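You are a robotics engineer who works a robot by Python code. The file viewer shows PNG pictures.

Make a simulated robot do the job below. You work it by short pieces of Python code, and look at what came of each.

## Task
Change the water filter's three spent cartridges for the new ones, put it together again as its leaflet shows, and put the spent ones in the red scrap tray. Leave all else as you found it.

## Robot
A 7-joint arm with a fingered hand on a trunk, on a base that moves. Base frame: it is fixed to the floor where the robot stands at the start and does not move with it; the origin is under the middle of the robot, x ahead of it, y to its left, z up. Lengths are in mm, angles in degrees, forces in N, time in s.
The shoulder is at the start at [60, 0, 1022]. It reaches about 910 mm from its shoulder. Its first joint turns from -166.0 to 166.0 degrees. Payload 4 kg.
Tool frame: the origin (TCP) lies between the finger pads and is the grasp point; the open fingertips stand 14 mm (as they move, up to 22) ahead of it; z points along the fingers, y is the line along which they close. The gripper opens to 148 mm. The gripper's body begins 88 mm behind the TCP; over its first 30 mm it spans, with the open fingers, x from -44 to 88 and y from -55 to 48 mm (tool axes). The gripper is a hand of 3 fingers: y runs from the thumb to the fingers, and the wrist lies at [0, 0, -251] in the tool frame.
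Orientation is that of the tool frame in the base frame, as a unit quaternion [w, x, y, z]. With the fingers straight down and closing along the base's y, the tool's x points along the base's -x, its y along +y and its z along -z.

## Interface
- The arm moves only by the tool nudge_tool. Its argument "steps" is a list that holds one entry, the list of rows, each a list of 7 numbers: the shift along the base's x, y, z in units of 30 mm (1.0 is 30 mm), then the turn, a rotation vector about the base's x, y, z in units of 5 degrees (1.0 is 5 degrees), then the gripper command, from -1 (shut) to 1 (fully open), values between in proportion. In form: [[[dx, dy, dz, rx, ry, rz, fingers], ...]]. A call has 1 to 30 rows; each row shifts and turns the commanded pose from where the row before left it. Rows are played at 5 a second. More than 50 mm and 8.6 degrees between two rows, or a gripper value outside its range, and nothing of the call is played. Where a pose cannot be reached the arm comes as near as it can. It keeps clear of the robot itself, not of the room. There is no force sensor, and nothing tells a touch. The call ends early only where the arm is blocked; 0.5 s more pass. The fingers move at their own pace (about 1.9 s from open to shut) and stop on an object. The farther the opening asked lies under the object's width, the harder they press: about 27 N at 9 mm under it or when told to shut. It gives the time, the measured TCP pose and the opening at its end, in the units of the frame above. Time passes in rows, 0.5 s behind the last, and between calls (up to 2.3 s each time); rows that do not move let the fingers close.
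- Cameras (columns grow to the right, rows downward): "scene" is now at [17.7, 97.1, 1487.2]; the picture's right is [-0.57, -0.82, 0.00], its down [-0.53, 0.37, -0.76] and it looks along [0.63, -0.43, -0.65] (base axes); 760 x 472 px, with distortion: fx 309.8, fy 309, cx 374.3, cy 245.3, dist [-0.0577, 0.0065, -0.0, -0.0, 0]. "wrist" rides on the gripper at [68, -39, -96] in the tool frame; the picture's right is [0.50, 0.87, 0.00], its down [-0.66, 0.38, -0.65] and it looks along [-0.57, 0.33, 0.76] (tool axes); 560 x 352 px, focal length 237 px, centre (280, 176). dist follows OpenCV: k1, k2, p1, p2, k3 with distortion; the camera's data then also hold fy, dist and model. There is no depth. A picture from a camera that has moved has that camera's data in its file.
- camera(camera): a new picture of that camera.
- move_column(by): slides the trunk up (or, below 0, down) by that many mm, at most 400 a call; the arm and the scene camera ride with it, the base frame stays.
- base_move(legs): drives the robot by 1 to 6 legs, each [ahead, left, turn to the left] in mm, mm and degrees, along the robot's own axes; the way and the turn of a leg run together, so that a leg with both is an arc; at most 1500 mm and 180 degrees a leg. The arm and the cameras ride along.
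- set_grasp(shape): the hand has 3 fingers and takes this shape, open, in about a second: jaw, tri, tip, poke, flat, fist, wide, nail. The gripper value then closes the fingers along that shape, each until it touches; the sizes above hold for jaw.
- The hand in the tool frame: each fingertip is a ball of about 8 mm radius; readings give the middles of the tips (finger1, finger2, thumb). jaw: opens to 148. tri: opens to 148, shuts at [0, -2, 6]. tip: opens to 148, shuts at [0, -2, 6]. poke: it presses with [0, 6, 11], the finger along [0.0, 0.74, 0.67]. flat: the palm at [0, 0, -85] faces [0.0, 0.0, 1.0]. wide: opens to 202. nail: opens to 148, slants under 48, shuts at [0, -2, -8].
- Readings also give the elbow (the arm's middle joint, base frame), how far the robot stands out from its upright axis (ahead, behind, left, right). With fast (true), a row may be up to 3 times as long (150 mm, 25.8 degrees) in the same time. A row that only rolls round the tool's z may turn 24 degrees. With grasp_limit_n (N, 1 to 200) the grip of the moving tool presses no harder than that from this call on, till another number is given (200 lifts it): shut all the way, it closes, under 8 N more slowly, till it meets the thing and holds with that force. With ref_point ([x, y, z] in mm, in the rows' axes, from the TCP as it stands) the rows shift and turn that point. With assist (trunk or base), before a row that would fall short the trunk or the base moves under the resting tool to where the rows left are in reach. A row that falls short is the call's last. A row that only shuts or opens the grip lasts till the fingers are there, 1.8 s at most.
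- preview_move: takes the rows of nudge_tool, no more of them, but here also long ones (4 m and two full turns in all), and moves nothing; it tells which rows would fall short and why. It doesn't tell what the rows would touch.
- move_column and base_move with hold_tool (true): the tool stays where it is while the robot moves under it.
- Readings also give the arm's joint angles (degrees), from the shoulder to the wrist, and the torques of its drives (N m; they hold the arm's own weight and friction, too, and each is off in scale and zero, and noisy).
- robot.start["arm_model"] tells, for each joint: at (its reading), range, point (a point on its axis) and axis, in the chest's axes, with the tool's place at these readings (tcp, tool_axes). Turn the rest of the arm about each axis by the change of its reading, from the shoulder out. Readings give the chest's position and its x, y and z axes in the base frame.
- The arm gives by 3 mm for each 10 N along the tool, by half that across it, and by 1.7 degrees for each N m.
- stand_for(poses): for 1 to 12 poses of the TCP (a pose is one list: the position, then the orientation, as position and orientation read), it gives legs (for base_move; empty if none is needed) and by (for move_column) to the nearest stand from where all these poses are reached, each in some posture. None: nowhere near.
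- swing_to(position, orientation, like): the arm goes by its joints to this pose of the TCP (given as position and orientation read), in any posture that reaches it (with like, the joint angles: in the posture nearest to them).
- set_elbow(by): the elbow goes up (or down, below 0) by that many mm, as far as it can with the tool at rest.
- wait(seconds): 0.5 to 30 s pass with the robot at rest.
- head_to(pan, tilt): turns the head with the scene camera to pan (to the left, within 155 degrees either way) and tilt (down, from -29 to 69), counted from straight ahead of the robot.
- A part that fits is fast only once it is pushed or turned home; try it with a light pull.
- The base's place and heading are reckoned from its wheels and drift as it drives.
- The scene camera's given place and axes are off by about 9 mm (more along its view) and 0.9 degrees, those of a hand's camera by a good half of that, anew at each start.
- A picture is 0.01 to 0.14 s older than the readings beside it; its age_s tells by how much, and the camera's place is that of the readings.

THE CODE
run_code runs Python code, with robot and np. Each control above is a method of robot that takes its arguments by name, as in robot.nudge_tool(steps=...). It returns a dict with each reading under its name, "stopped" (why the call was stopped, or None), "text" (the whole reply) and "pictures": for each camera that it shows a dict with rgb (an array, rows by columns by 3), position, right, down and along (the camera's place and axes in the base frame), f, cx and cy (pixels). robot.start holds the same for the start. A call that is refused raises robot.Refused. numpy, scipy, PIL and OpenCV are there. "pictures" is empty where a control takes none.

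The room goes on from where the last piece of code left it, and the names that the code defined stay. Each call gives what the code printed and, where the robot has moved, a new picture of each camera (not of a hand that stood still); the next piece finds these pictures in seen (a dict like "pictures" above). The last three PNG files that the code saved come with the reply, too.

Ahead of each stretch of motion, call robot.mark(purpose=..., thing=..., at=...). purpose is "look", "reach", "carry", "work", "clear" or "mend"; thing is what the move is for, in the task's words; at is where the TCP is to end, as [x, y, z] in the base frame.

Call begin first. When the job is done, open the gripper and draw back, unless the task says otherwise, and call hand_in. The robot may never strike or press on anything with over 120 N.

Request:
begin()

```text
The code runs in /workdir/runs/start0.
time: 0.0
position: [61.6, -296.9, 988.5]
orientation: [0.0, 0.0, 1.0, 0.0]
finger_gap: 148.0
shape: jaw
fingertips: [[70.3, 40.9, 6.3], [-71.4, 41.3, 6.7], [0.4, -82.1, 5.8]]
joint angles: [12.8, -20.9, -64.2, 125.3, -20.6, 65.6, -156.6]
joint torques: [-0.39, 1.27, 1.47, -6.08, -0.08, 0.01, -0.01]
elbow: [-52.9, -10.6, 1342.0]
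trunk travel left (down, up): [-457.0, 133.0]
robot x, y, heading: [1.9, -2.1, -0.2]
stands out: [261.0, 285.0, 325.0, 388.0]
chest position: [0.5, 0.4, 1020.8]
chest axes: [[1.0, 0.0, 0.0001], [0.0, 1.0, 0.0], [-0.0001, 0.0, 1.0]]
head pan, tilt: [-34.7, 40.2]
at 0 s; pictures: scene, wrist
```

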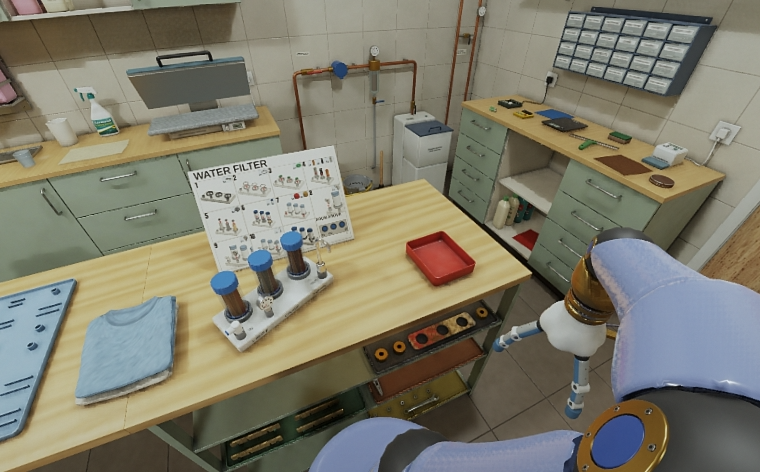

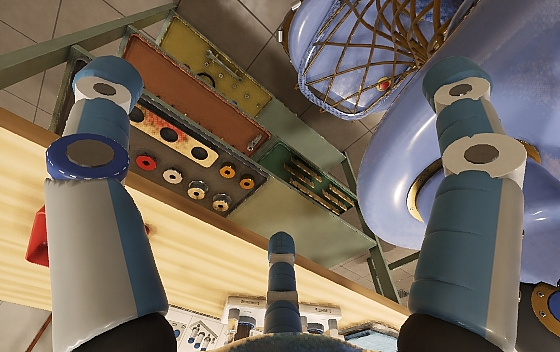

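```python
from PIL import Image
import cv2
print({k:v for k,v in robot.start.items() if k not in ('pictures',)})
for k,p in robot.start['pictures'].items():
    print(k,{a:b for a,b in p.items() if a!='rgb'})
def zoom(p,box,s,name):
    im=Image.fromarray(p['rgb'] if isinstance(p,dict) else p).crop(box)
    im=im.resize((int(im.width*s),int(im.height*s)),Image.LANCZOS); im.save(name)
P0=robot.start['pictures']['scene']
zoom(P0,(170,130,380,360),5,'a.png')
zoom(P0,(340,210,540,440),5,'b.png')
```

```text
{'stopped': None, 'text': 'time: 0.0\nposition: [61.6, -296.9, 988.5]\norientation: [0.0, 0.0, 1.0, 0.0]\nfinger_gap: 148.0\nshape: jaw\nfingertips: [[70.3, 40.9, 6.3], [-71.4, 41.3, 6.7], [0.4, -82.1, 5.8]]\njoint angles: [12.8, -20.9, -64.2, 125.3, -20.6, 65.6, -156.6]\njoint torques: [-0.39, 1.27, 1.47, -6.08, -0.08, 0.01, -0.01]\nelbow: [-52.9, -10.6, 1342.0]\ntrunk travel left (down, up): [-457.0, 133.0]\nrobot x, y, heading: [1.9, -2.1, -0.2]\nstands out: [261.0, 285.0, 325.0, 388.0]\nchest position: [0.5, 0.4, 1020.8]\nchest axes: [[1.0, 0.0, 0.0001], [0.0, 1.0, 0.0], [-0.0001, 0.0, 1.0]]\nhead pan, tilt: [-34.7, 40.2]', 'time': 0.0, 'position': [61.6, -296.9, 988.5], 'orientation': [0.0, 0.0, 1.0, 0.0], 'finger_gap': 148.0, 'shape': 'jaw', 'fingertips': [[70.3, 40.9, 6.3], [-71.4, 41.3, 6.7], [0.4, -82.1, 5.8]], 'joint angles': [12.8, -20.9, -64.2, 125.3, -20.6, 65.6, -156.6], 'joint torques': [-0.39, 1.27, 1.47, -6.08, -0.08, 0.01, -0.01], 'elbow': [-52.9, -10.6, 1342.0], 'trunk travel left (down, up)': [-457.0, 133.0], 'robot x, y, heading': [1.9, -2.1, -0.2], 'stands out': [261.0, 285.0, 325.0, 388.0], 'chest position': [0.5, 0.4, 1020.8], 'chest axes': [[1.0, 0.0, 0.0001], [0.0, 1.0, 0.0], [-0.0001, 0.0, 1.0]], 'head pan, tilt': [-34.7, 40.2], 'arm_model': {'at':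 [12.8, -20.89, -64.16, 125.31, -20.63, 65.6, -156.56], 'range': [[-164.0, 164.0], [-84.0, 118.0], [-147.0, 147.0], [2.0, 147.0], [-164.0, 164.0], [-115.0, 115.0], [-172.0, 172.0]], 'point': [[60.1, 0.0, -161.7], [60.1, 0.0, 0.2], [25.0, 8.0, 94.5], [-49.7, -8.8, 320.4], [-18.4, -113.3, 308.7], [61.3, -297.0, 217.8], [61.3, -297.0, 147.8]], 'axis': [[-0.0001, 0.0, -1.0], [0.2215, 0.9752, 0.0], [-0.3476, 0.079, 0.9343], [0.9166, 0.2388, 0.3208], [0.3623, -0.8354, -0.4133], [0.9175, 0.3978, 0.0001], [0.0, 0.0002, -1.0]], 'slides': [False, False, False, False, False, False, False], 'tcp': [61.3, -297.0, -32.9], 'tool_axes': [[-1.0, 0.0, 0.0], [0.0, 1.0, 0.0002], [0.0, 0.0002, -1.0]]}}
scene {'position': array([  17.7,   97.1, 1487.2]), 'right': array([-0.5688, -0.8225,  0.    ]), 'down': array([-0.5308,  0.3671, -0.7639]), 'along': array([ 0.6283, -0.4345, -0.6454]), 'f': 309.8, 'cx': 374.3, 'cy': 245.3, 'fy': 309.0, 'dist': array([-0.0577,  0.0065, -0.    , -0.    ,  0.    ]), 'model': 'radial', 'age_s': 0.032}
wrist {'position': array([  -6.2, -335. , 1085.1]), 'right': array([-0.5002,  0.8659, -0.0009]), 'down': array([0.6555, 0.3792, 0.6531]), 'along': array([ 0.5658,  0.3261, -0.7573]), 'f': 237.3, 'cx': 280.0, 'cy': 176.0, 'age_s': 0.023}
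at 0 s; pictures: a.png, b.png
```

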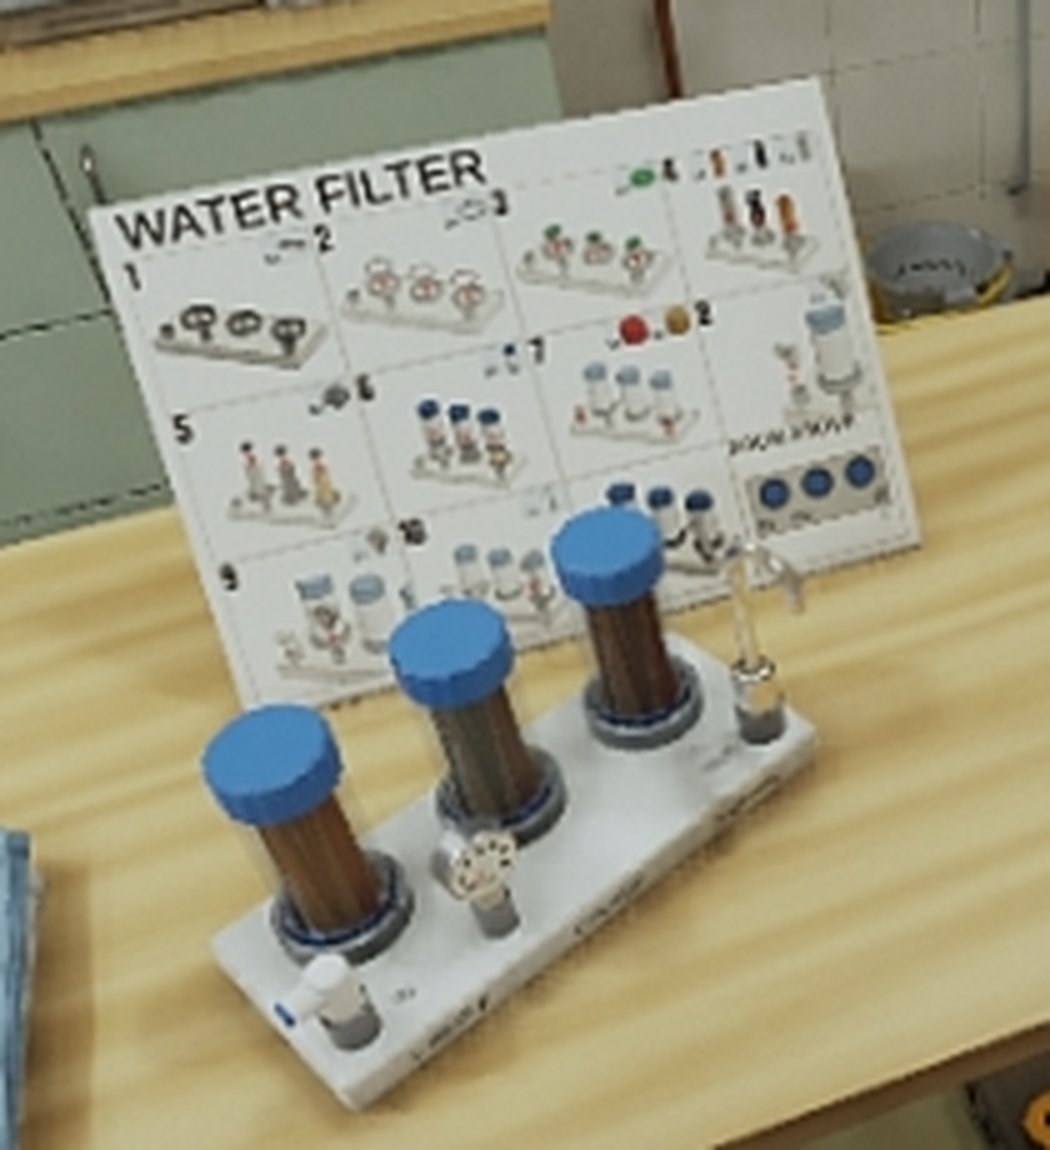

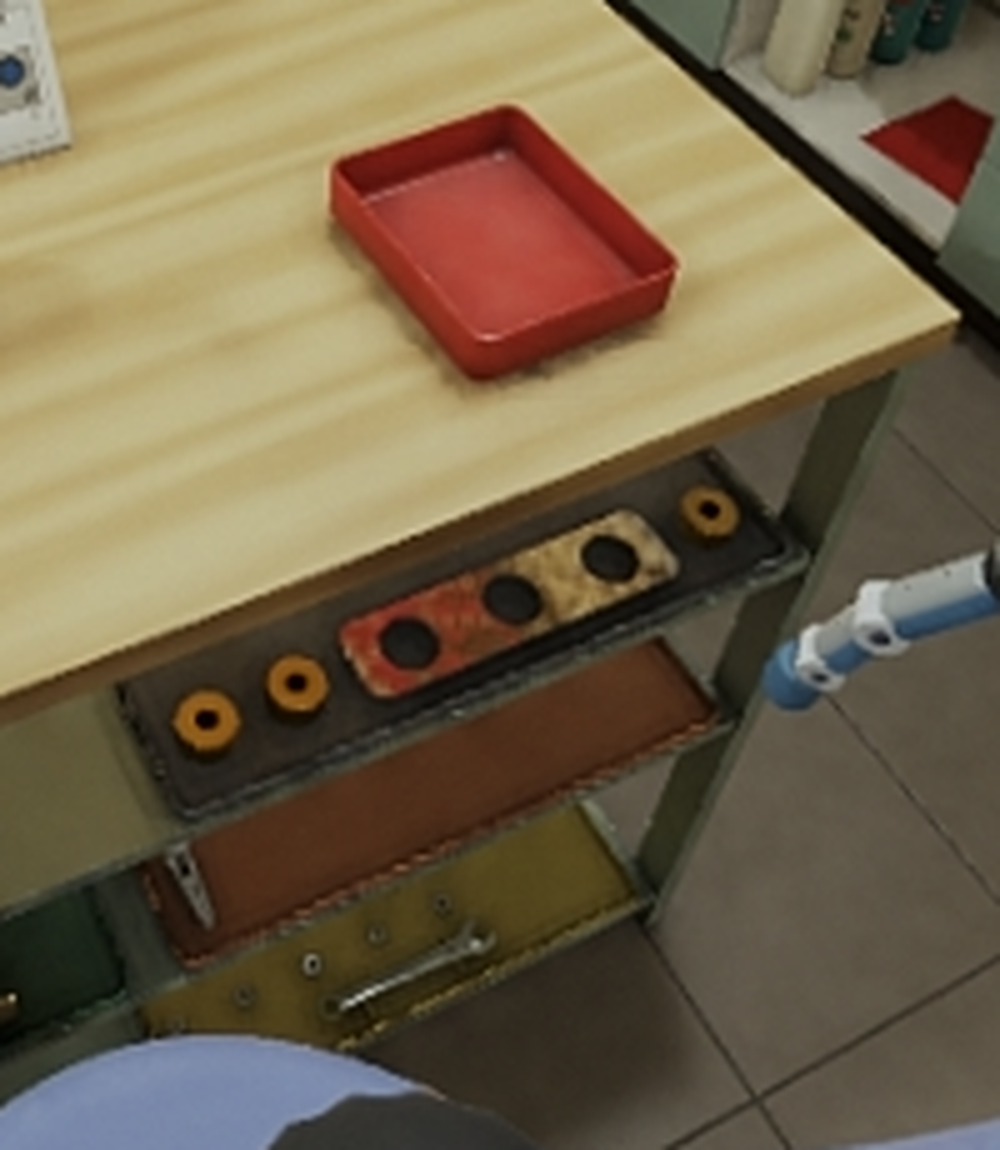

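```python
robot.mark(purpose="look",thing="the bench and the new cartridges",at=[61.6,-296.9,988.5])
r=robot.head_to(pan=15,tilt=42)
print(r['text'])
```

```text
time: 1.6
position: [61.6, -296.9, 988.5]
orientation: [0.0, 0.0, 1.0, 0.0]
finger_gap: 148.0
shape: jaw
fingertips: [[70.3, 40.9, 6.3], [-71.4, 41.3, 6.7], [0.4, -82.1, 5.8]]
joint angles: [12.8, -20.9, -64.2, 125.3, -20.6, 65.6, -156.6]
joint torques: [-0.35, 1.23, 1.47, -6.1, -0.08, 0.0, 0.01]
elbow: [-52.9, -10.6, 1342.0]
trunk travel left (down, up): [-457.0, 133.0]
robot x, y, heading: [1.9, -2.1, -0.2]
stands out: [261.0, 285.0, 339.0, 388.0]
chest position: [0.5, 0.4, 1020.8]
chest axes: [[1.0, 0.0, 0.0001], [0.0, 1.0, 0.0], [-0.0001, 0.0, 1.0]]
head pan, tilt: [15.0, 41.9]
at 2 s; pictures: scene, wrist
```

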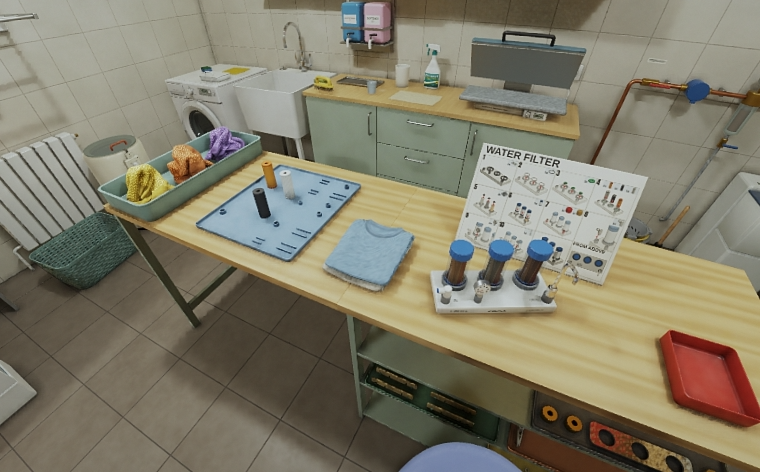

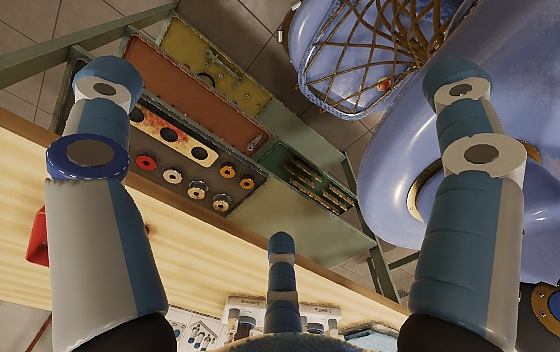

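```python
P1=seen['scene']
print({a:b for a,b in P1.items() if a!='rgb'})
zoom(P1,(420,135,660,325),5,'a.png')
zoom(P1,(185,150,375,275),6,'b.png')
def ray(p,u,v):
    K=np.array([[p['f'],0,p['cx']],[0,p.get('fy',p['f']),p['cy']],[0,0,1.]])
    d=p.get('dist',None)
    pt=cv2.undistortPointsIter(np.array([[[u,v]]],float),K,np.zeros(5) if d is None else np.array(d,float),None,None,(3,50,1e-9))[0,0]
    w=pt[0]*np.array(p['right'])+pt[1]*np.array(p['down'])+np.array(p['along'])
    return np.array(p['position'],float),w/np.linalg.norm(w)
def onz(p,u,v,z):
    o,w=ray(p,u,v); return o+w*(z-o[2])/w[2]
def proj(p,X):
    X=np.atleast_2d(np.array(X,float))-np.array(p['position'])
    c=np.stack([X@np.array(p['right']),X@np.array(p['down']),X@np.array(p['along'])],1)
    x=c[:,0]/c[:,2];y=c[:,1]/c[:,2];r2=x*x+y*y
    d=p.get('dist',None); k=1 if d is None else 1+d[0]*r2+d[1]*r2*r2
    return np.stack([p['f']*x*k+p['cx'],p.get('fy',p['f'])*y*k+p['cy']],1)
def tri(obs):
    A=np.zeros((3,3));b=np.zeros(3)
    for p,u,v in obs:
        o,w=ray(p,u,v);M=np.eye(3)-np.outer(w,w);A+=M;b+=M@o
    X=np.linalg.solve(A,b)
    return X,[np.round(proj(p,X)[0]-[u,v],1) for p,u,v in obs]
print(tri([(P0,223,281),(P1,461,247)]))
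print(tri([(P0,291,239),(P1,541,247)]))
print(tri([(P0,241,351),(P1,437,313)]))
```

```text
{'position': array([  29.8,  175. , 1484.3]), 'right': array([ 0.2585, -0.966 ,  0.    ]), 'down': array([-0.6456, -0.1728, -0.7438]), 'along': array([ 0.7186,  0.1923, -0.6684]), 'f': 309.8, 'cx': 374.3, 'cy': 245.3, 'fy': 309.0, 'dist': array([-0.0577,  0.0065, -0.    , -0.    ,  0.    ]), 'model': 'radial', 'age_s': 0.049}
(array([661.53493583, 109.77477047, 937.08132419]), [array([-1.2, -2.1]), array([-0.2,  2.3])])
(array([704.24881369, -92.17425363, 948.24849108]), [array([-0.8, -1.6]), array([-0.3,  1.9])])
(array([564.04417413, 139.03233125, 772.87829748]), [array([-0.4, -1. ]), array([-0.2,  1. ])])
at 2 s; pictures: a.png, b.png
```

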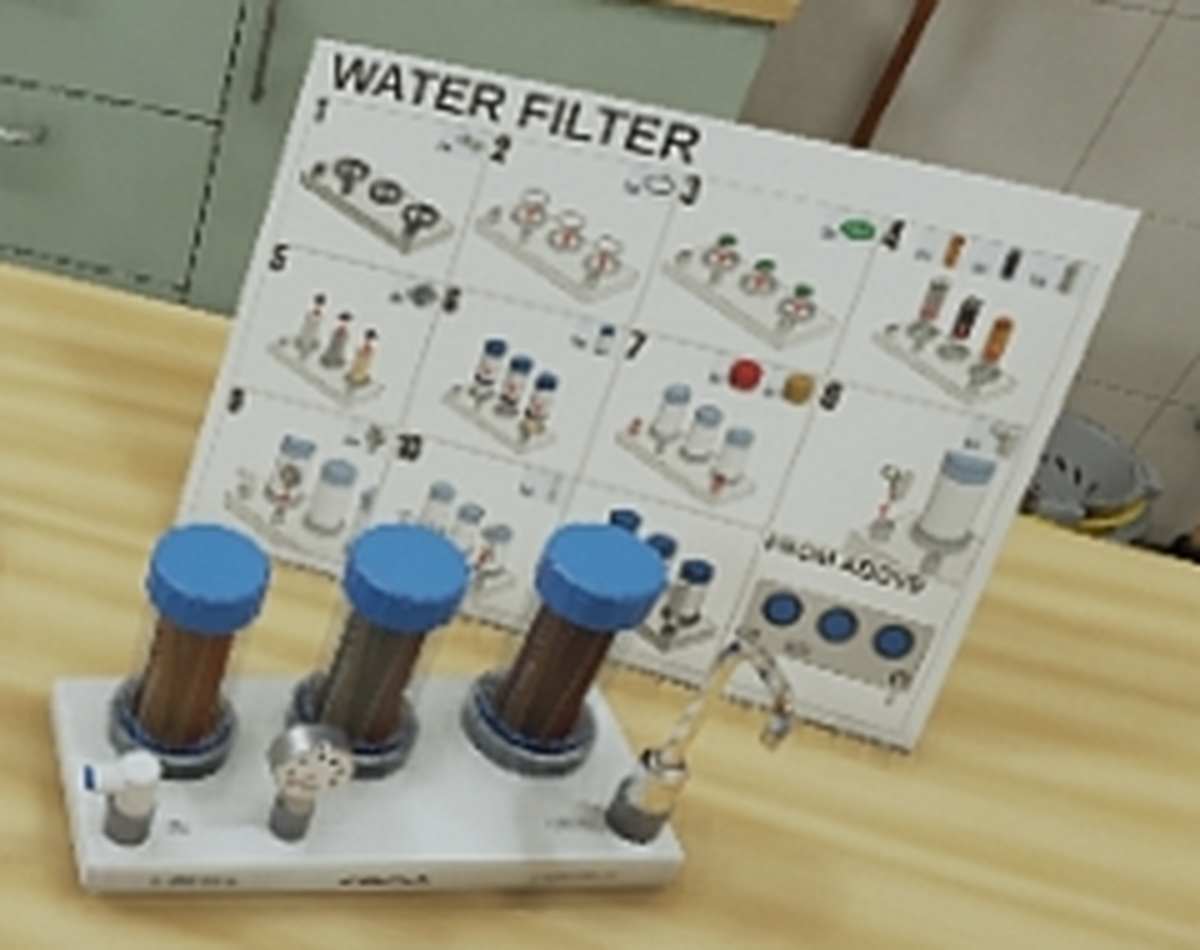

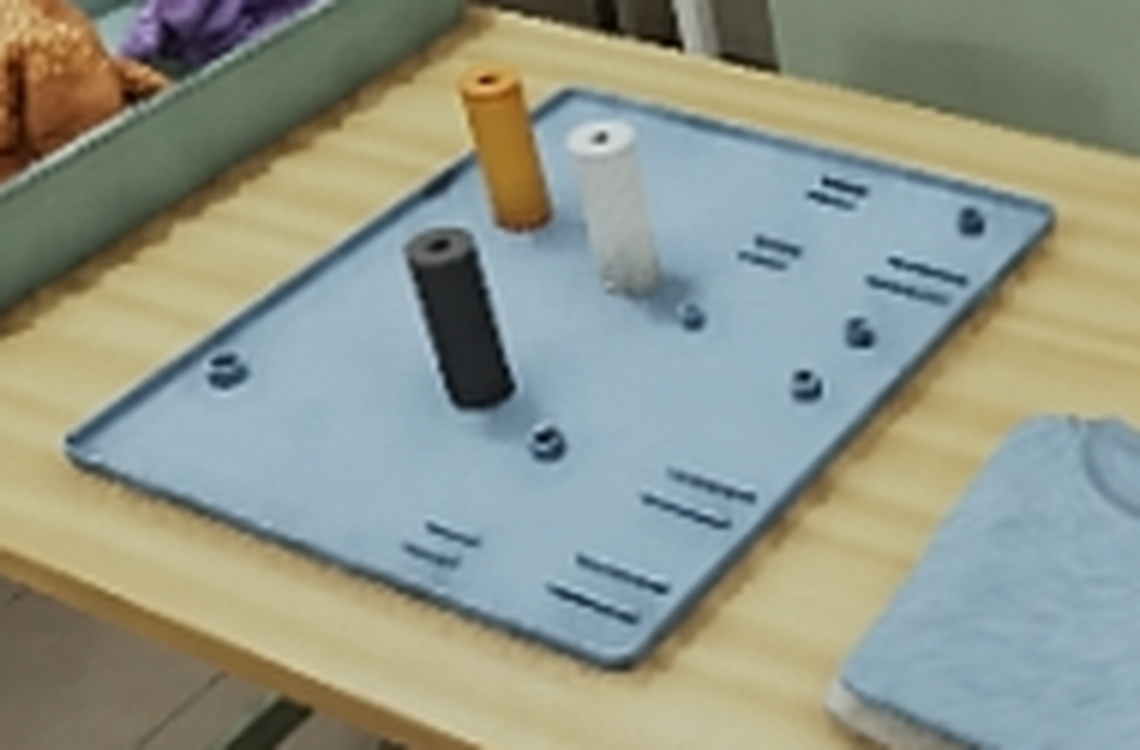

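```python
W0=robot.start['pictures']['wrist']
zoom(W0,(0,180,420,352),3,'a.png')
zoom(P0,(0,150,560,472),2.4,'b.png')
zoom(P1,(80,100,760,472),2,'c.png')
for z in (760,780,800,820):
    print(z)
    print(' edge P0',[onz(P0,u,v,z).round() for u,v in [(531,273),(340,351),(0,468),(423,180)]])
    print(' edge P1',[onz(P1,u,v,z).round() for u,v in [(105,207),(340,308),(720,461)]])
    print(' tray',onz(P0,441,262,z).round(),onz(P1,708,381,z).round())
    print(' carts',[onz(P1,u,v,z).round() for u,v in [(265,215),(290,196),(272,185)]])
```

```text
760
 edge P0 [array([ 310., -741.,  760.]), array([425., -76., 760.]), array([577., 656., 760.]), array([ 997., -869.,  760.])]
 edge P1 [array([ 748., 1559.,  760.]), array([523., 409., 760.]), array([ 345., -484.,  760.])]
 tray [ 522. -530.  760.] [ 535. -544.  760.]
 carts [array([870., 848., 760.]), array([1021.,  814.,  760.]), array([1084.,  935.,  760.])]
780
 edge P0 [array([ 302., -718.,  780.]), array([414., -71., 780.]), array([561., 641., 780.]), array([ 970., -843.,  780.])]
 edge P1 [array([ 728., 1521.,  780.]), array([510., 402., 780.]), array([ 336., -466.,  780.])]
 tray [ 509. -513.  780.] [ 521. -525.  780.]
 carts [array([847., 830., 780.]), array([994., 796., 780.]), array([1055.,  914.,  780.])]
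800
 edge P0 [array([ 294., -694.,  800.]), array([402., -66., 800.]), array([546., 625., 800.]), array([ 944., -816.,  800.])]
 edge P1 [array([ 708., 1483.,  800.]), array([496., 396., 800.]), array([ 328., -448.,  800.])]
 tray [ 495. -495.  800.] [ 507. -505.  800.]
 carts [array([824., 811., 800.]), array([966., 779., 800.]), array([1026.,  893.,  800.])]
820
 edge P0 [array([ 286., -671.,  820.]), array([391., -62., 820.]), array([531., 610., 820.]), array([ 917., -789.,  820.])]
 edge P1 [array([ 689., 1445.,  820.]), array([482., 389., 820.]), array([ 319., -429.,  820.])]
 tray [ 481. -478.  820.] [ 494. -485.  820.]
 carts [array([801., 792., 820.]), array([939., 761., 820.]), array([996., 872., 820.])]
at 2 s; pictures: a.png, b.png, c.png
```

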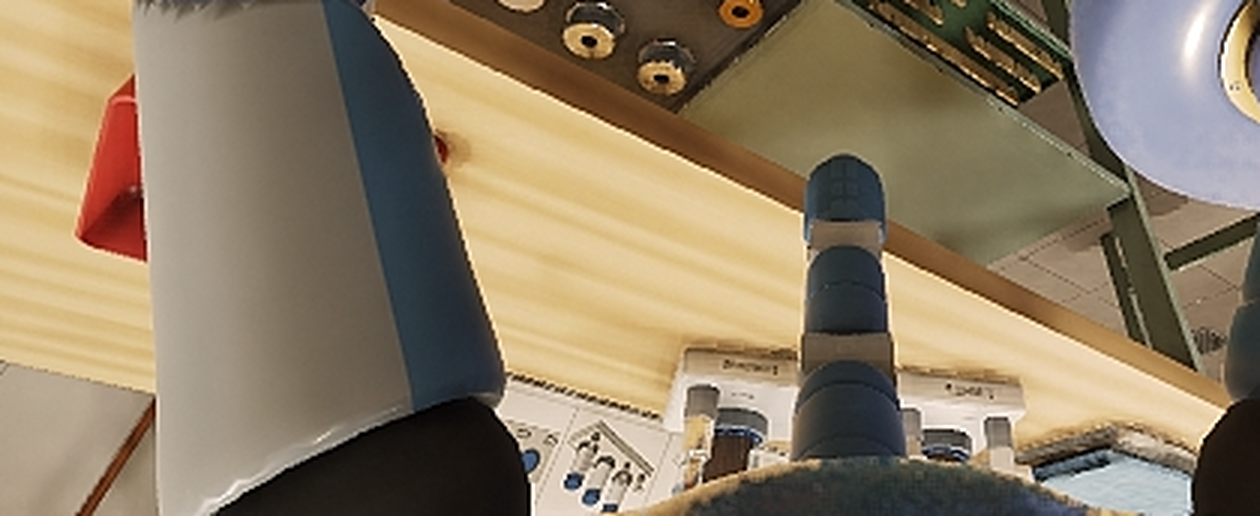

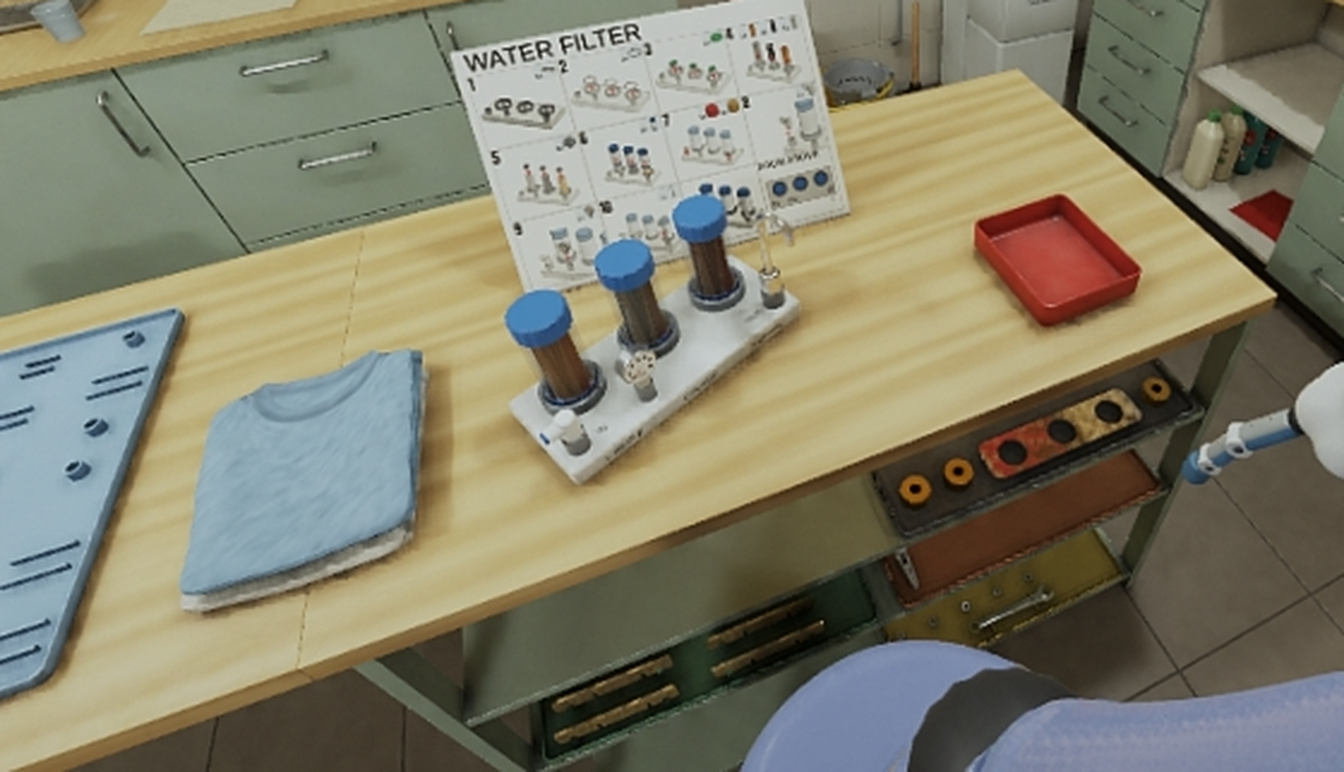

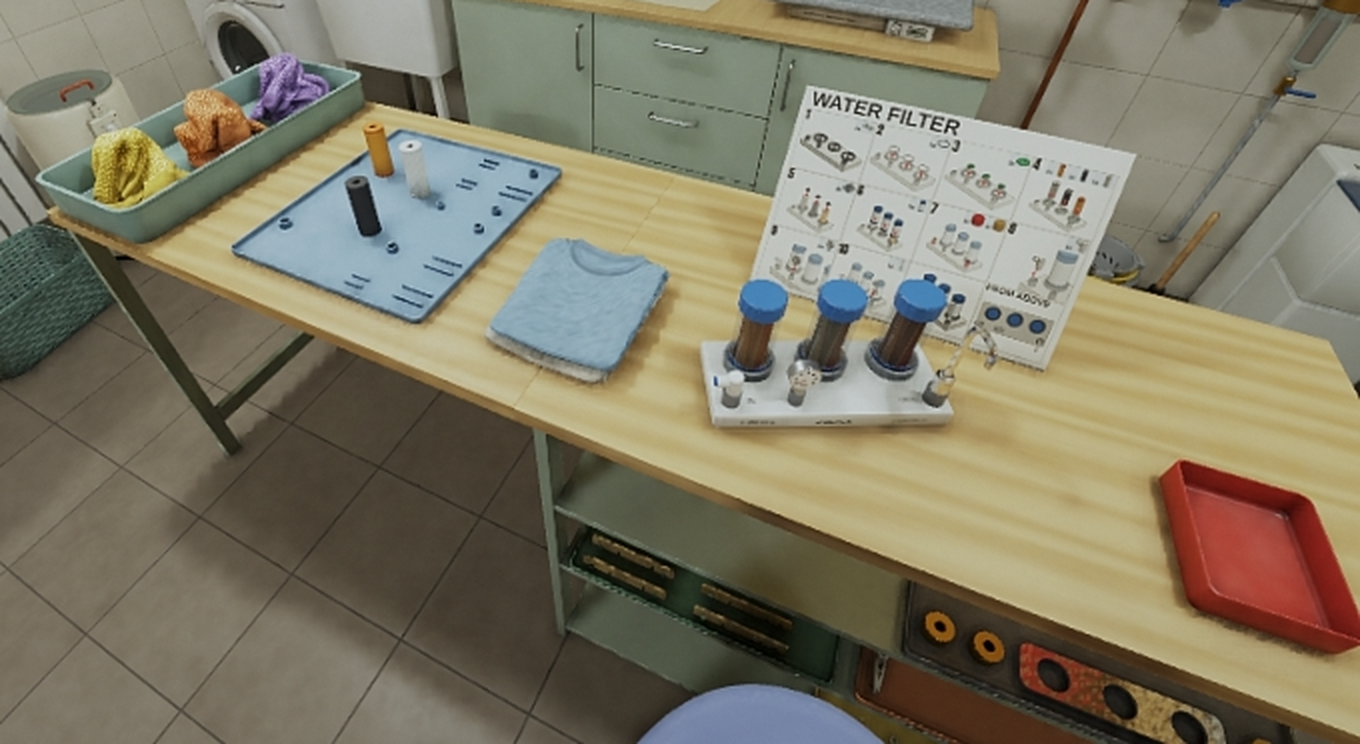

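```python
print(tri([(P0,241,351.5),(P1,437,313),(W0,340,306)]))
print(tri([(P0,333,281),(P1,556,312),(W0,228,296)]))
print(tri([(P0,353.5,238.5),(P1,602.5,285),(W0,222,319)]))
print(tri([(P0,353.5,238.5),(P1,602.5,285)]))
print(tri([(P0,334,145),(P1,648,177.5)]))
print(tri([(P0,188,172),(P1,483.5,143)]))
# bench edge seen from the wrist and from the head
for z in (760,780,800,820,840):
    a=onz(W0,146,194,z);b=onz(W0,405,316,z)
    e0=onz(P1,340,308,z);e1=onz(P1,720,461,z); n=np.cross(e1-e0,[0,0,1]);n/=np.linalg.norm(n)
    print(z,a.round(),b.round(),(a-e0)@n,(b-e0)@n)
```

```text
(array([511.29836368, 141.42661927, 834.48582124]), [array([-2.2,  1.5]), array([-0.2,  3.1]), array([-2.7,  2.5])])
(array([ 584.25823678, -148.48203774,  841.79634696]), [array([-1. ,  0.1]), array([-1.4,  2.7]), array([-2.7,  2.5])])
(array([ 562.66659971, -194.14953127,  950.84613863]), [array([-6. , 11.9]), array([-6.2, 12.5]), array([-24.1,  28.2])])
(array([ 765.70971282, -328.64592588,  798.86563153]), [array([-0.4, -0.9]), array([-0.2,  1.2])])
(array([ 953.93781697, -379.65951412, 1066.89264333]), [array([-0.2, -0.6]), array([-0.3,  0.8])])
(array([1030.64334526,   82.0527733 , 1071.64322795]), [array([-0.7, -1.4]), array([-0.2,  1.5])])
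760 [ 407. -397.  760.] [595. 543. 760.] -43.32045769932389 -44.26817136594219
780 [ 381. -393.  780.] [558. 489. 780.] -29.77379815411915 -30.663208919069106
800 [ 356. -389.  800.] [521. 435. 800.] -16.227138608914395 -17.05824647219607
820 [ 330. -385.  820.] [484. 381. 820.] -2.6804790637095706 -3.4532840253229926
840 [ 305. -381.  840.] [447. 327. 840.] 10.866180481495194 10.151678421550091
at 2 s; pictures: none, as the robot has not moved
```

```python
from scipy.spatial.transform import Rotation as Ro
ZT=830
print('leaflet BR',onz(P0,353.5,238.5,ZT),onz(P1,602.5,285,ZT))
print('leaflet BL',onz(P0,219,272,ZT))
for nm,a,b in [('L',(224,281),(462,247)),('M',(260,258),(501.5,247)),('R',(291,239),(540.5,247))]:
    print(nm,onz(P0,*a,990).round(),onz(P1,*b,990).round())
for nm,a,b in [('L',(238,313),(455,281)),('M',(270,290),(490,281)),('R',(298,270),(526,280))]:
    print(nm,onz(P0,*a,865).round(),onz(P1,*b,865).round())
print([onz(P0,u,v,ZT).round() for u,v in [(531,273),(340,351),(0,468),(423,180)]],[onz(P1,u,v,ZT).round() for u,v in [(105,207),(340,308),(720,461)]])
R0=Ro.from_quat([0,1,0,0])
def q2R(q): return Ro.from_quat([q[1],q[2],q[3],q[0]])
def R2q(R):
    x,y,z,w=R.as_quat(); return [w,x,y,z]
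def down(psi): return Ro.from_euler('z',psi,degrees=True)*R0
def yaw_of(R):
    y=R.apply([0,1,0]); return np.degrees(np.arctan2(-y[0],y[1]))
print(robot.stand_for(poses=[[600,100,1150]+R2q(down(-41)),[650,-85,1150]+R2q(down(-41)),[480,-470,900]+R2q(down(-60))])['text'])
```

```text
leaflet BR [ 726.7582721 -307.8755828  830.       ] [ 737.4059548  -307.58967459  830.        ]
leaflet BL [821.38224142 112.09941392 830.        ]
L [590. 106. 990.] [609. 114. 990.]
M [618.  14. 990.] [634.  21. 990.]
R [644. -77. 990.] [659. -72. 990.]
L [601. 108. 865.] [613. 109. 865.]
M [629.  13. 865.] [637.  18. 865.]
R [657. -80. 865.] [666. -78. 865.]
[array([ 282., -660.,  830.]), array([386., -59., 830.]), array([523., 602., 830.]), array([ 903., -776.,  830.])] [array([ 679., 1425.,  830.]), array([476., 386., 830.]), array([ 315., -420.,  830.])]
legs: [[150.0, 0.0, 0.0]]
by: 100.0
at 2 s; pictures: scene, wrist
```

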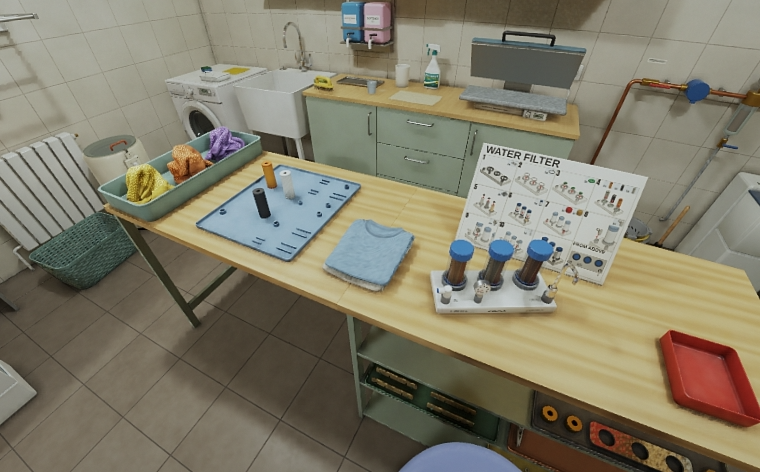

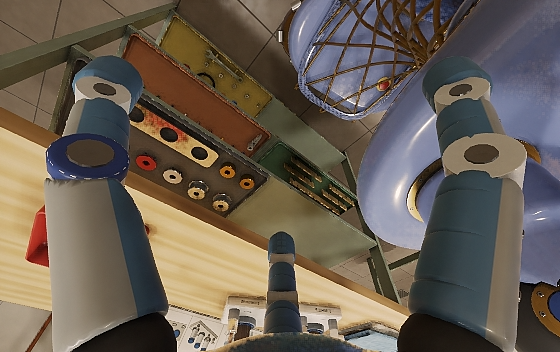

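```python
robot.mark(purpose="reach",thing="the water filter",at=[110,-247,1108])
r=robot.move_column(by=120)
r=robot.base_move(legs=[[97,66,-10.5]])
print(r['text'])
r=robot.head_to(pan=-12,tilt=50)
print(r['text'])
```

```text
time: 4.9
position: [110.9, -246.1, 1107.7]
orientation: [0.0, 0.092, 0.996, 0.0]
finger_gap: 148.0
shape: jaw
fingertips: [[70.3, 40.9, 6.3], [-71.4, 41.3, 6.7], [0.4, -82.1, 5.8]]
joint angles: [13.0, -21.0, -63.8, 125.1, -20.6, 65.9, -156.5]
joint torques: [-0.91, 1.56, 1.45, -6.33, 0.06, 0.11, -0.04]
elbow: [56.5, 60.8, 1458.6]
trunk travel left (down, up): [-574.0, 16.0]
robot x, y, heading: [106.0, 57.5, -10.3]
stands out: [261.0, 353.0, 339.0, 388.0]
chest position: [105.9, 57.1, 1139.0]
chest axes: [[0.9832, -0.1827, 0.0006], [0.1827, 0.9832, 0.0003], [-0.0006, -0.0002, 1.0]]
head pan, tilt: [15.0, 41.9]
time: 6.2
position: [113.6, -246.0, 1109.3]
orientation: [0.0, 0.092, 0.996, 0.0]
finger_gap: 148.0
shape: jaw
fingertips: [[70.3, 40.9, 6.3], [-71.4, 41.3, 6.7], [0.4, -82.1, 5.8]]
joint angles: [13.0, -21.0, -63.8, 125.1, -20.6, 66.0, -156.5]
joint torques: [-0.34, 1.19, 1.47, -6.09, -0.1, 0.01, -0.01]
elbow: [56.5, 60.8, 1458.6]
trunk travel left (down, up): [-574.0, 16.0]
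robot x, y, heading: [105.8, 57.5, -10.3]
stands out: [261.0, 353.0, 323.0, 388.0]
chest position: [106.2, 57.4, 1139.0]
chest axes: [[0.9833, -0.1819, 0.0001], [0.1819, 0.9833, 0.0], [-0.0001, 0.0, 1.0]]
head pan, tilt: [-12.1, 49.9]
at 6 s; pictures: scene, wrist
```

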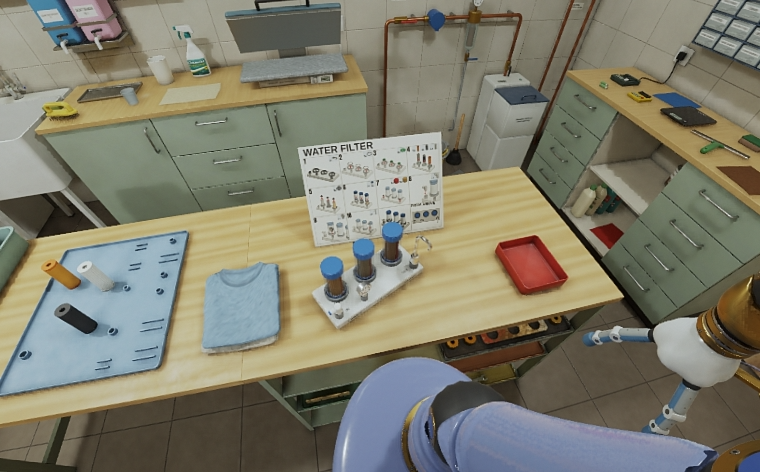

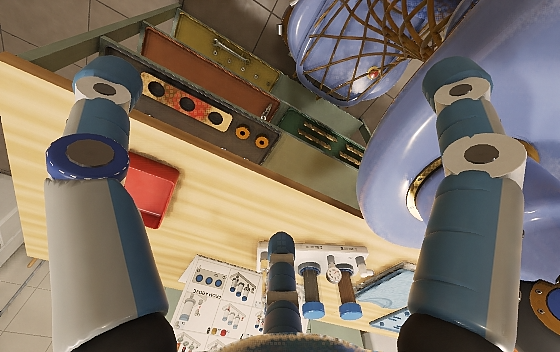

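```python
P2=seen['scene'];W2=seen['wrist']
zoom(P2,(285,120,465,335),5,'a.png')
zoom(W2,(160,220,400,352),5,'b.png')
print('TL',tri([(P0,188,172),(P1,483.5,143),(P2,298,147.5)]))
print('TR',tri([(P0,334,145),(P1,648,177.5),(P2,441,132)]))
print('BR',tri([(P0,353.5,238.5),(P1,602.5,285),(P2,443,227),(W2,179,281)]))
print('L',tri([(P0,224,281),(P1,462,247),(P2,331,264),(W2,351,315)]))
print('M',tri([(P0,260,258),(P1,501.5,247),(P2,363.5,246),(W2,314,314)]))
print('R',tri([(P0,291,239),(P1,540.5,247),(P2,392.5,229)]))
```

```text
TL (array([ 952.78124327,   86.17751641, 1102.95323855]), [array([-1.8, -0.9]), array([0.8, 1.9]), array([-0.2, -0.5])])
TR (array([ 869.47993881, -332.7624952 , 1103.96839425]), [array([-1.2, -0.1]), array([1. , 1.4]), array([ 0.1, -0.6])])
BR (array([ 695.61434773, -289.45286254,  881.43545616]), [array([-0.5, -5.4]), array([ 6.4, -2.5]), array([ 3.2, -2.4]), array([ 14.3, -11.7])])
L (array([603.77656307, 111.03219852, 984.56243124]), [array([-3. , -1.1]), array([0.6, 3.4]), array([-0.6,  2. ]), array([-2.3,  2.6])])
M (array([626.45153119,  18.51864793, 986.68538565]), [array([-2.7, -0.1]), array([0.9, 3.3]), array([-0.9,  1.5]), array([-2.5,  3.2])])
R (array([660.56018603, -78.11483421, 982.2741572 ]), [array([-1.5, -1.3]), array([1.5, 2.4]), array([-0.8, -0. ])])
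at 6 s; pictures: a.png, b.png
```

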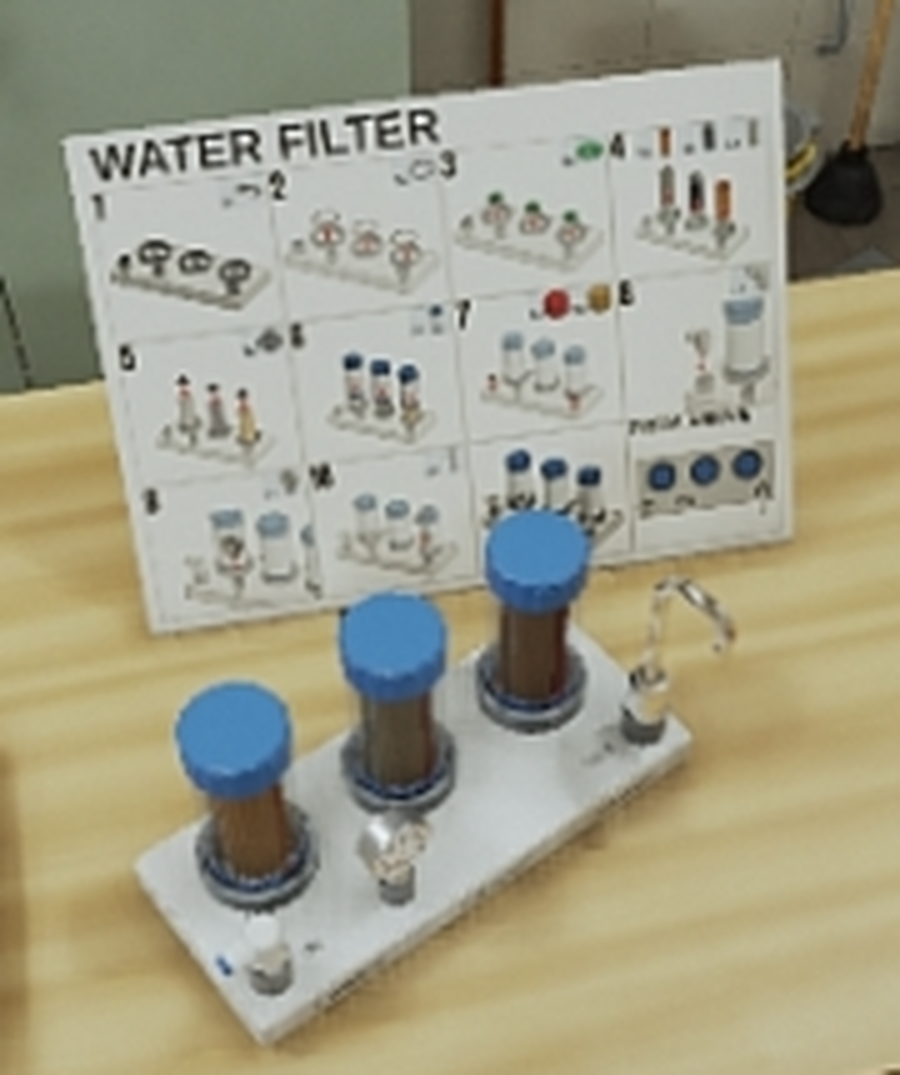

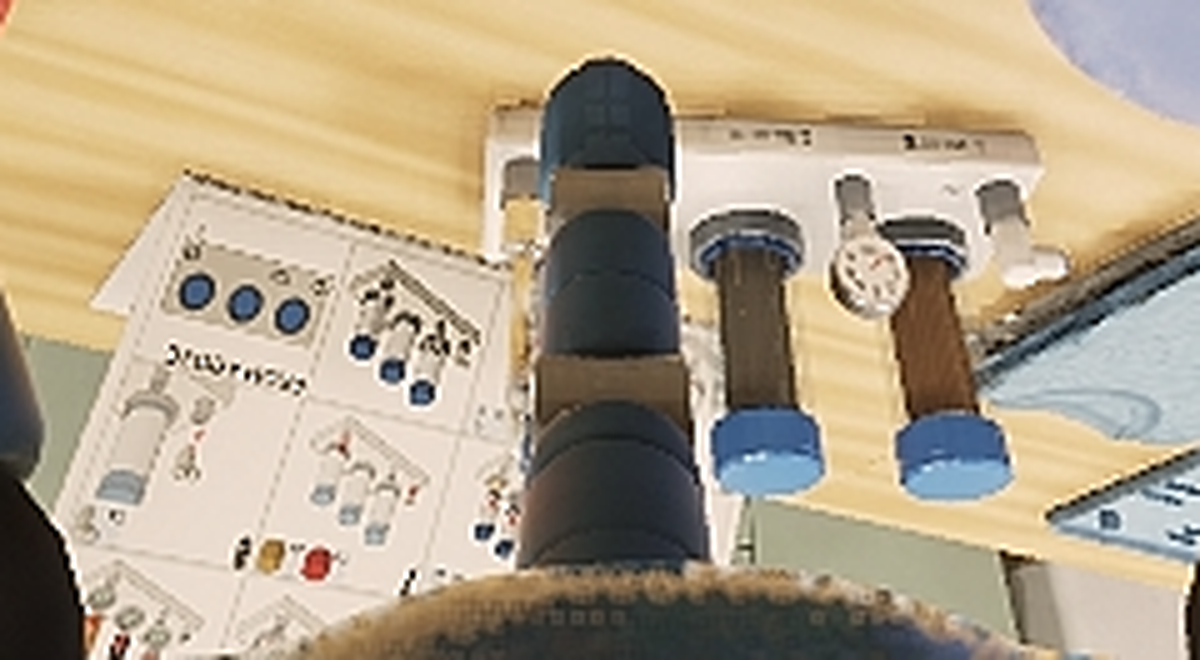

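```python
from scipy.spatial.transform import Slerp
from scipy.ndimage import gaussian_filter1d
S={'p':np.array(r['position']),'R':q2R(r['orientation']),'g':148.,'r':r}
def sync(r):
    S['p']=np.array(r['position'],float);S['R']=q2R(r['orientation']);S['r']=r
def brief(r):
    R=q2R(r['orientation'])
    print('t',r['time'],'pos',r['position'],'cmd',S['p'].round(1),'yaw %.1f'%yaw_of(R),'z-axis',R.apply([0,0,1]).round(3),'gap',r['finger_gap'],'stop',r['stopped'])
    print('   j',r['joint angles'],'tq',r['joint torques'],'tips',r['fingertips'])
def mkrows(wps,v=40,w=7,blend=0,ease=True):
    # wps: (pos,R,gap); None keeps the last value
    ps=[S['p']];Rs=[S['R']];gs=[S['g']];ts=[0.]
    for p,R,g in wps:
        p=ps[-1] if p is None else np.array(p,float);R=Rs[-1] if R is None else R;g=gs[-1] if g is None else g
        t=max(np.linalg.norm(p-ps[-1])/v,np.degrees((R*Rs[-1].inv()).magnitude())/w,abs(g-gs[-1])/16,1e-3)
        ps.append(p);Rs.append(R);gs.append(g);ts.append(ts[-1]+t)
    T=ts[-1];td=np.linspace(0,T,600)
    pd=np.stack([np.interp(td,ts,np.array(ps)[:,i]) for i in range(3)],1)
    if blend>0:
        sg=blend/v/T*600;n=599
        ext=np.concatenate([2*pd[0]-pd[n:0:-1],pd,2*pd[-1]-pd[-2::-1]])
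        pd=gaussian_filter1d(ext,sg,axis=0)[n:n+600]
    sl=Slerp(ts,Ro.concatenate(Rs))
    N=max(1,int(np.ceil(T))+(2 if ease and T>2 else 0))
    wt=np.ones(N)
    if ease and T>2: wt[0]=wt[-1]=.35;wt[1]=wt[-2]=.75
    tt=np.clip(np.cumsum(wt)/wt.sum()*T,0,T)
    rows=[];p0=S['p'];Rp=S['R']
    for t in tt:
        p=np.array([np.interp(t,td,pd[:,i]) for i in range(3)]);R=sl(t);g=np.interp(t,ts,gs)
        rows.append([*((p-p0)/30),*((R*Rp.inv()).as_rotvec(degrees=True)/5),float(np.clip(g/74-1,-1,1))]);p0=p;Rp=R
    return [[float(x) for x in q] for q in rows],(ps[-1],Rs[-1],gs[-1])
def go(wps,v=40,w=7,blend=0,ease=True,hold=0,quiet=False,**kw):
    rows,(p,R,g)=mkrows(wps,v,w,blend,ease)
    rows+=[[0,0,0,0,0,0,rows[-1][6]]]*hold
    for i in range(0,len(rows),30):
        r=robot.nudge_tool(steps=[rows[i:i+30]],**kw)
        if r['stopped']:
            print('STOPPED',r['text']);sync(r);S['g']=g;raise RuntimeError('stopped')
    S.update(p=p,R=R,g=g,r=r)
    if not quiet: brief(r)
    return r
def pre(wps,**k):
    rows,_=mkrows(wps,**k);print(len(rows),robot.preview_move(steps=[rows[:30]])['text'])
CAM=np.array([68,-39,-96.])
def lookpose(cam,az,tilt):
    R=Ro.from_rotvec(np.radians(tilt)*np.array([np.sin(np.radians(az)),-np.cos(np.radians(az)),0]))*down(az-30)
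    return np.array(cam)-R.apply(CAM),R
def campic(p,R):
    return dict(position=p+R.apply(CAM),right=R.apply([.5,.866,0]),down=R.apply([-.6555,.3785,-.6535]),along=R.apply([-.566,.3268,.757]),f=237.3,cx=280,cy=176)
pA,RA=lookpose([660,-185,1150],-11,25)
print(pA,RA.apply([0,0,1]))
print(proj(campic(pA,RA),[[953,86,1103],[869,-333,1104],[732,-307,830],[821,112,830],[846,-272,1036],[851,-59,958]]))
print([ (pA+RA.apply(t)).round() for t in r['fingertips']])
pre([([420,-240,1125],None,None),(pA,RA,None)],blend=60)
```

```text
[ 769.52292893 -206.51832146 1096.1233828 ] [ 0.41485357 -0.08063937 -0.90630779]
[[ 605.79332355  230.47123785]
 [ 172.08455896  230.97083397]
 [ 163.99369768 -101.26560021]
 [ 621.94175475  -89.62578678]
 [ 228.15023597  152.77430086]
 [ 446.79984216   63.34937745]]
[array([ 750., -131., 1073.]), array([ 846., -221., 1125.]), array([ 722., -269., 1073.])]
19 every row is in reach
fingertips at the last pose, as now bent (base frame): [[748.0, -131.0, 1072.0], [844.0, -222.0, 1124.0], [721.0, -270.0, 1072.0]]
at 6 s; pictures: scene, wrist
```

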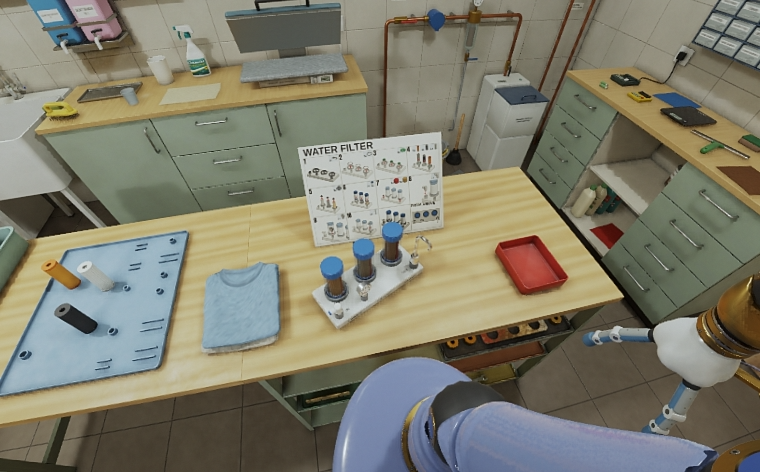

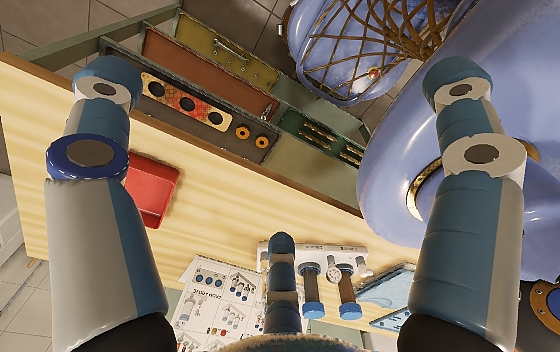

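```python
pA,RA=lookpose([655,-140,1150],-11,17)
print(proj(campic(pA,RA),[[846,-272,1036],[851,-59,958]]),[ (pA+RA.apply(t)).round() for t in r['fingertips']])
robot.mark(purpose="look",thing="the leaflet",at=pA.round().tolist())
r=go([([420,-230,1120],Ro.from_euler('z',-15,degrees=True)*S['R'],None),(pA,RA,None)],blend=60)
WA=robot.camera(camera='wrist')['pictures']['wrist']
Image.fromarray(WA['rgb']).rotate(180).resize((1680,1056),Image.LANCZOS).save('a.png')
```

```text
[[188.19997764 192.59581312]
 [390.06033508 111.79238935]] [array([ 733.,  -84., 1063.]), array([ 835., -175., 1099.]), array([ 705., -222., 1063.])]
t 11.2 pos [753.4, -160.2, 1078.9] cmd [ 756.1 -159.9 1081.1] yaw -40.0 z-axis [ 0.287 -0.057 -0.956] gap 148.0 stop None
   j [-6.6, 40.0, -28.4, 70.8, 25.5, 57.8, -83.6] tq [-0.15, -16.41, -1.56, -6.65, 0.11, -0.28, -0.02] tips [[70.3, 40.9, 6.3], [-71.4, 41.3, 6.7], [0.4, -82.1, 5.8]]
at 11 s; pictures: scene, wrist, a.png
```

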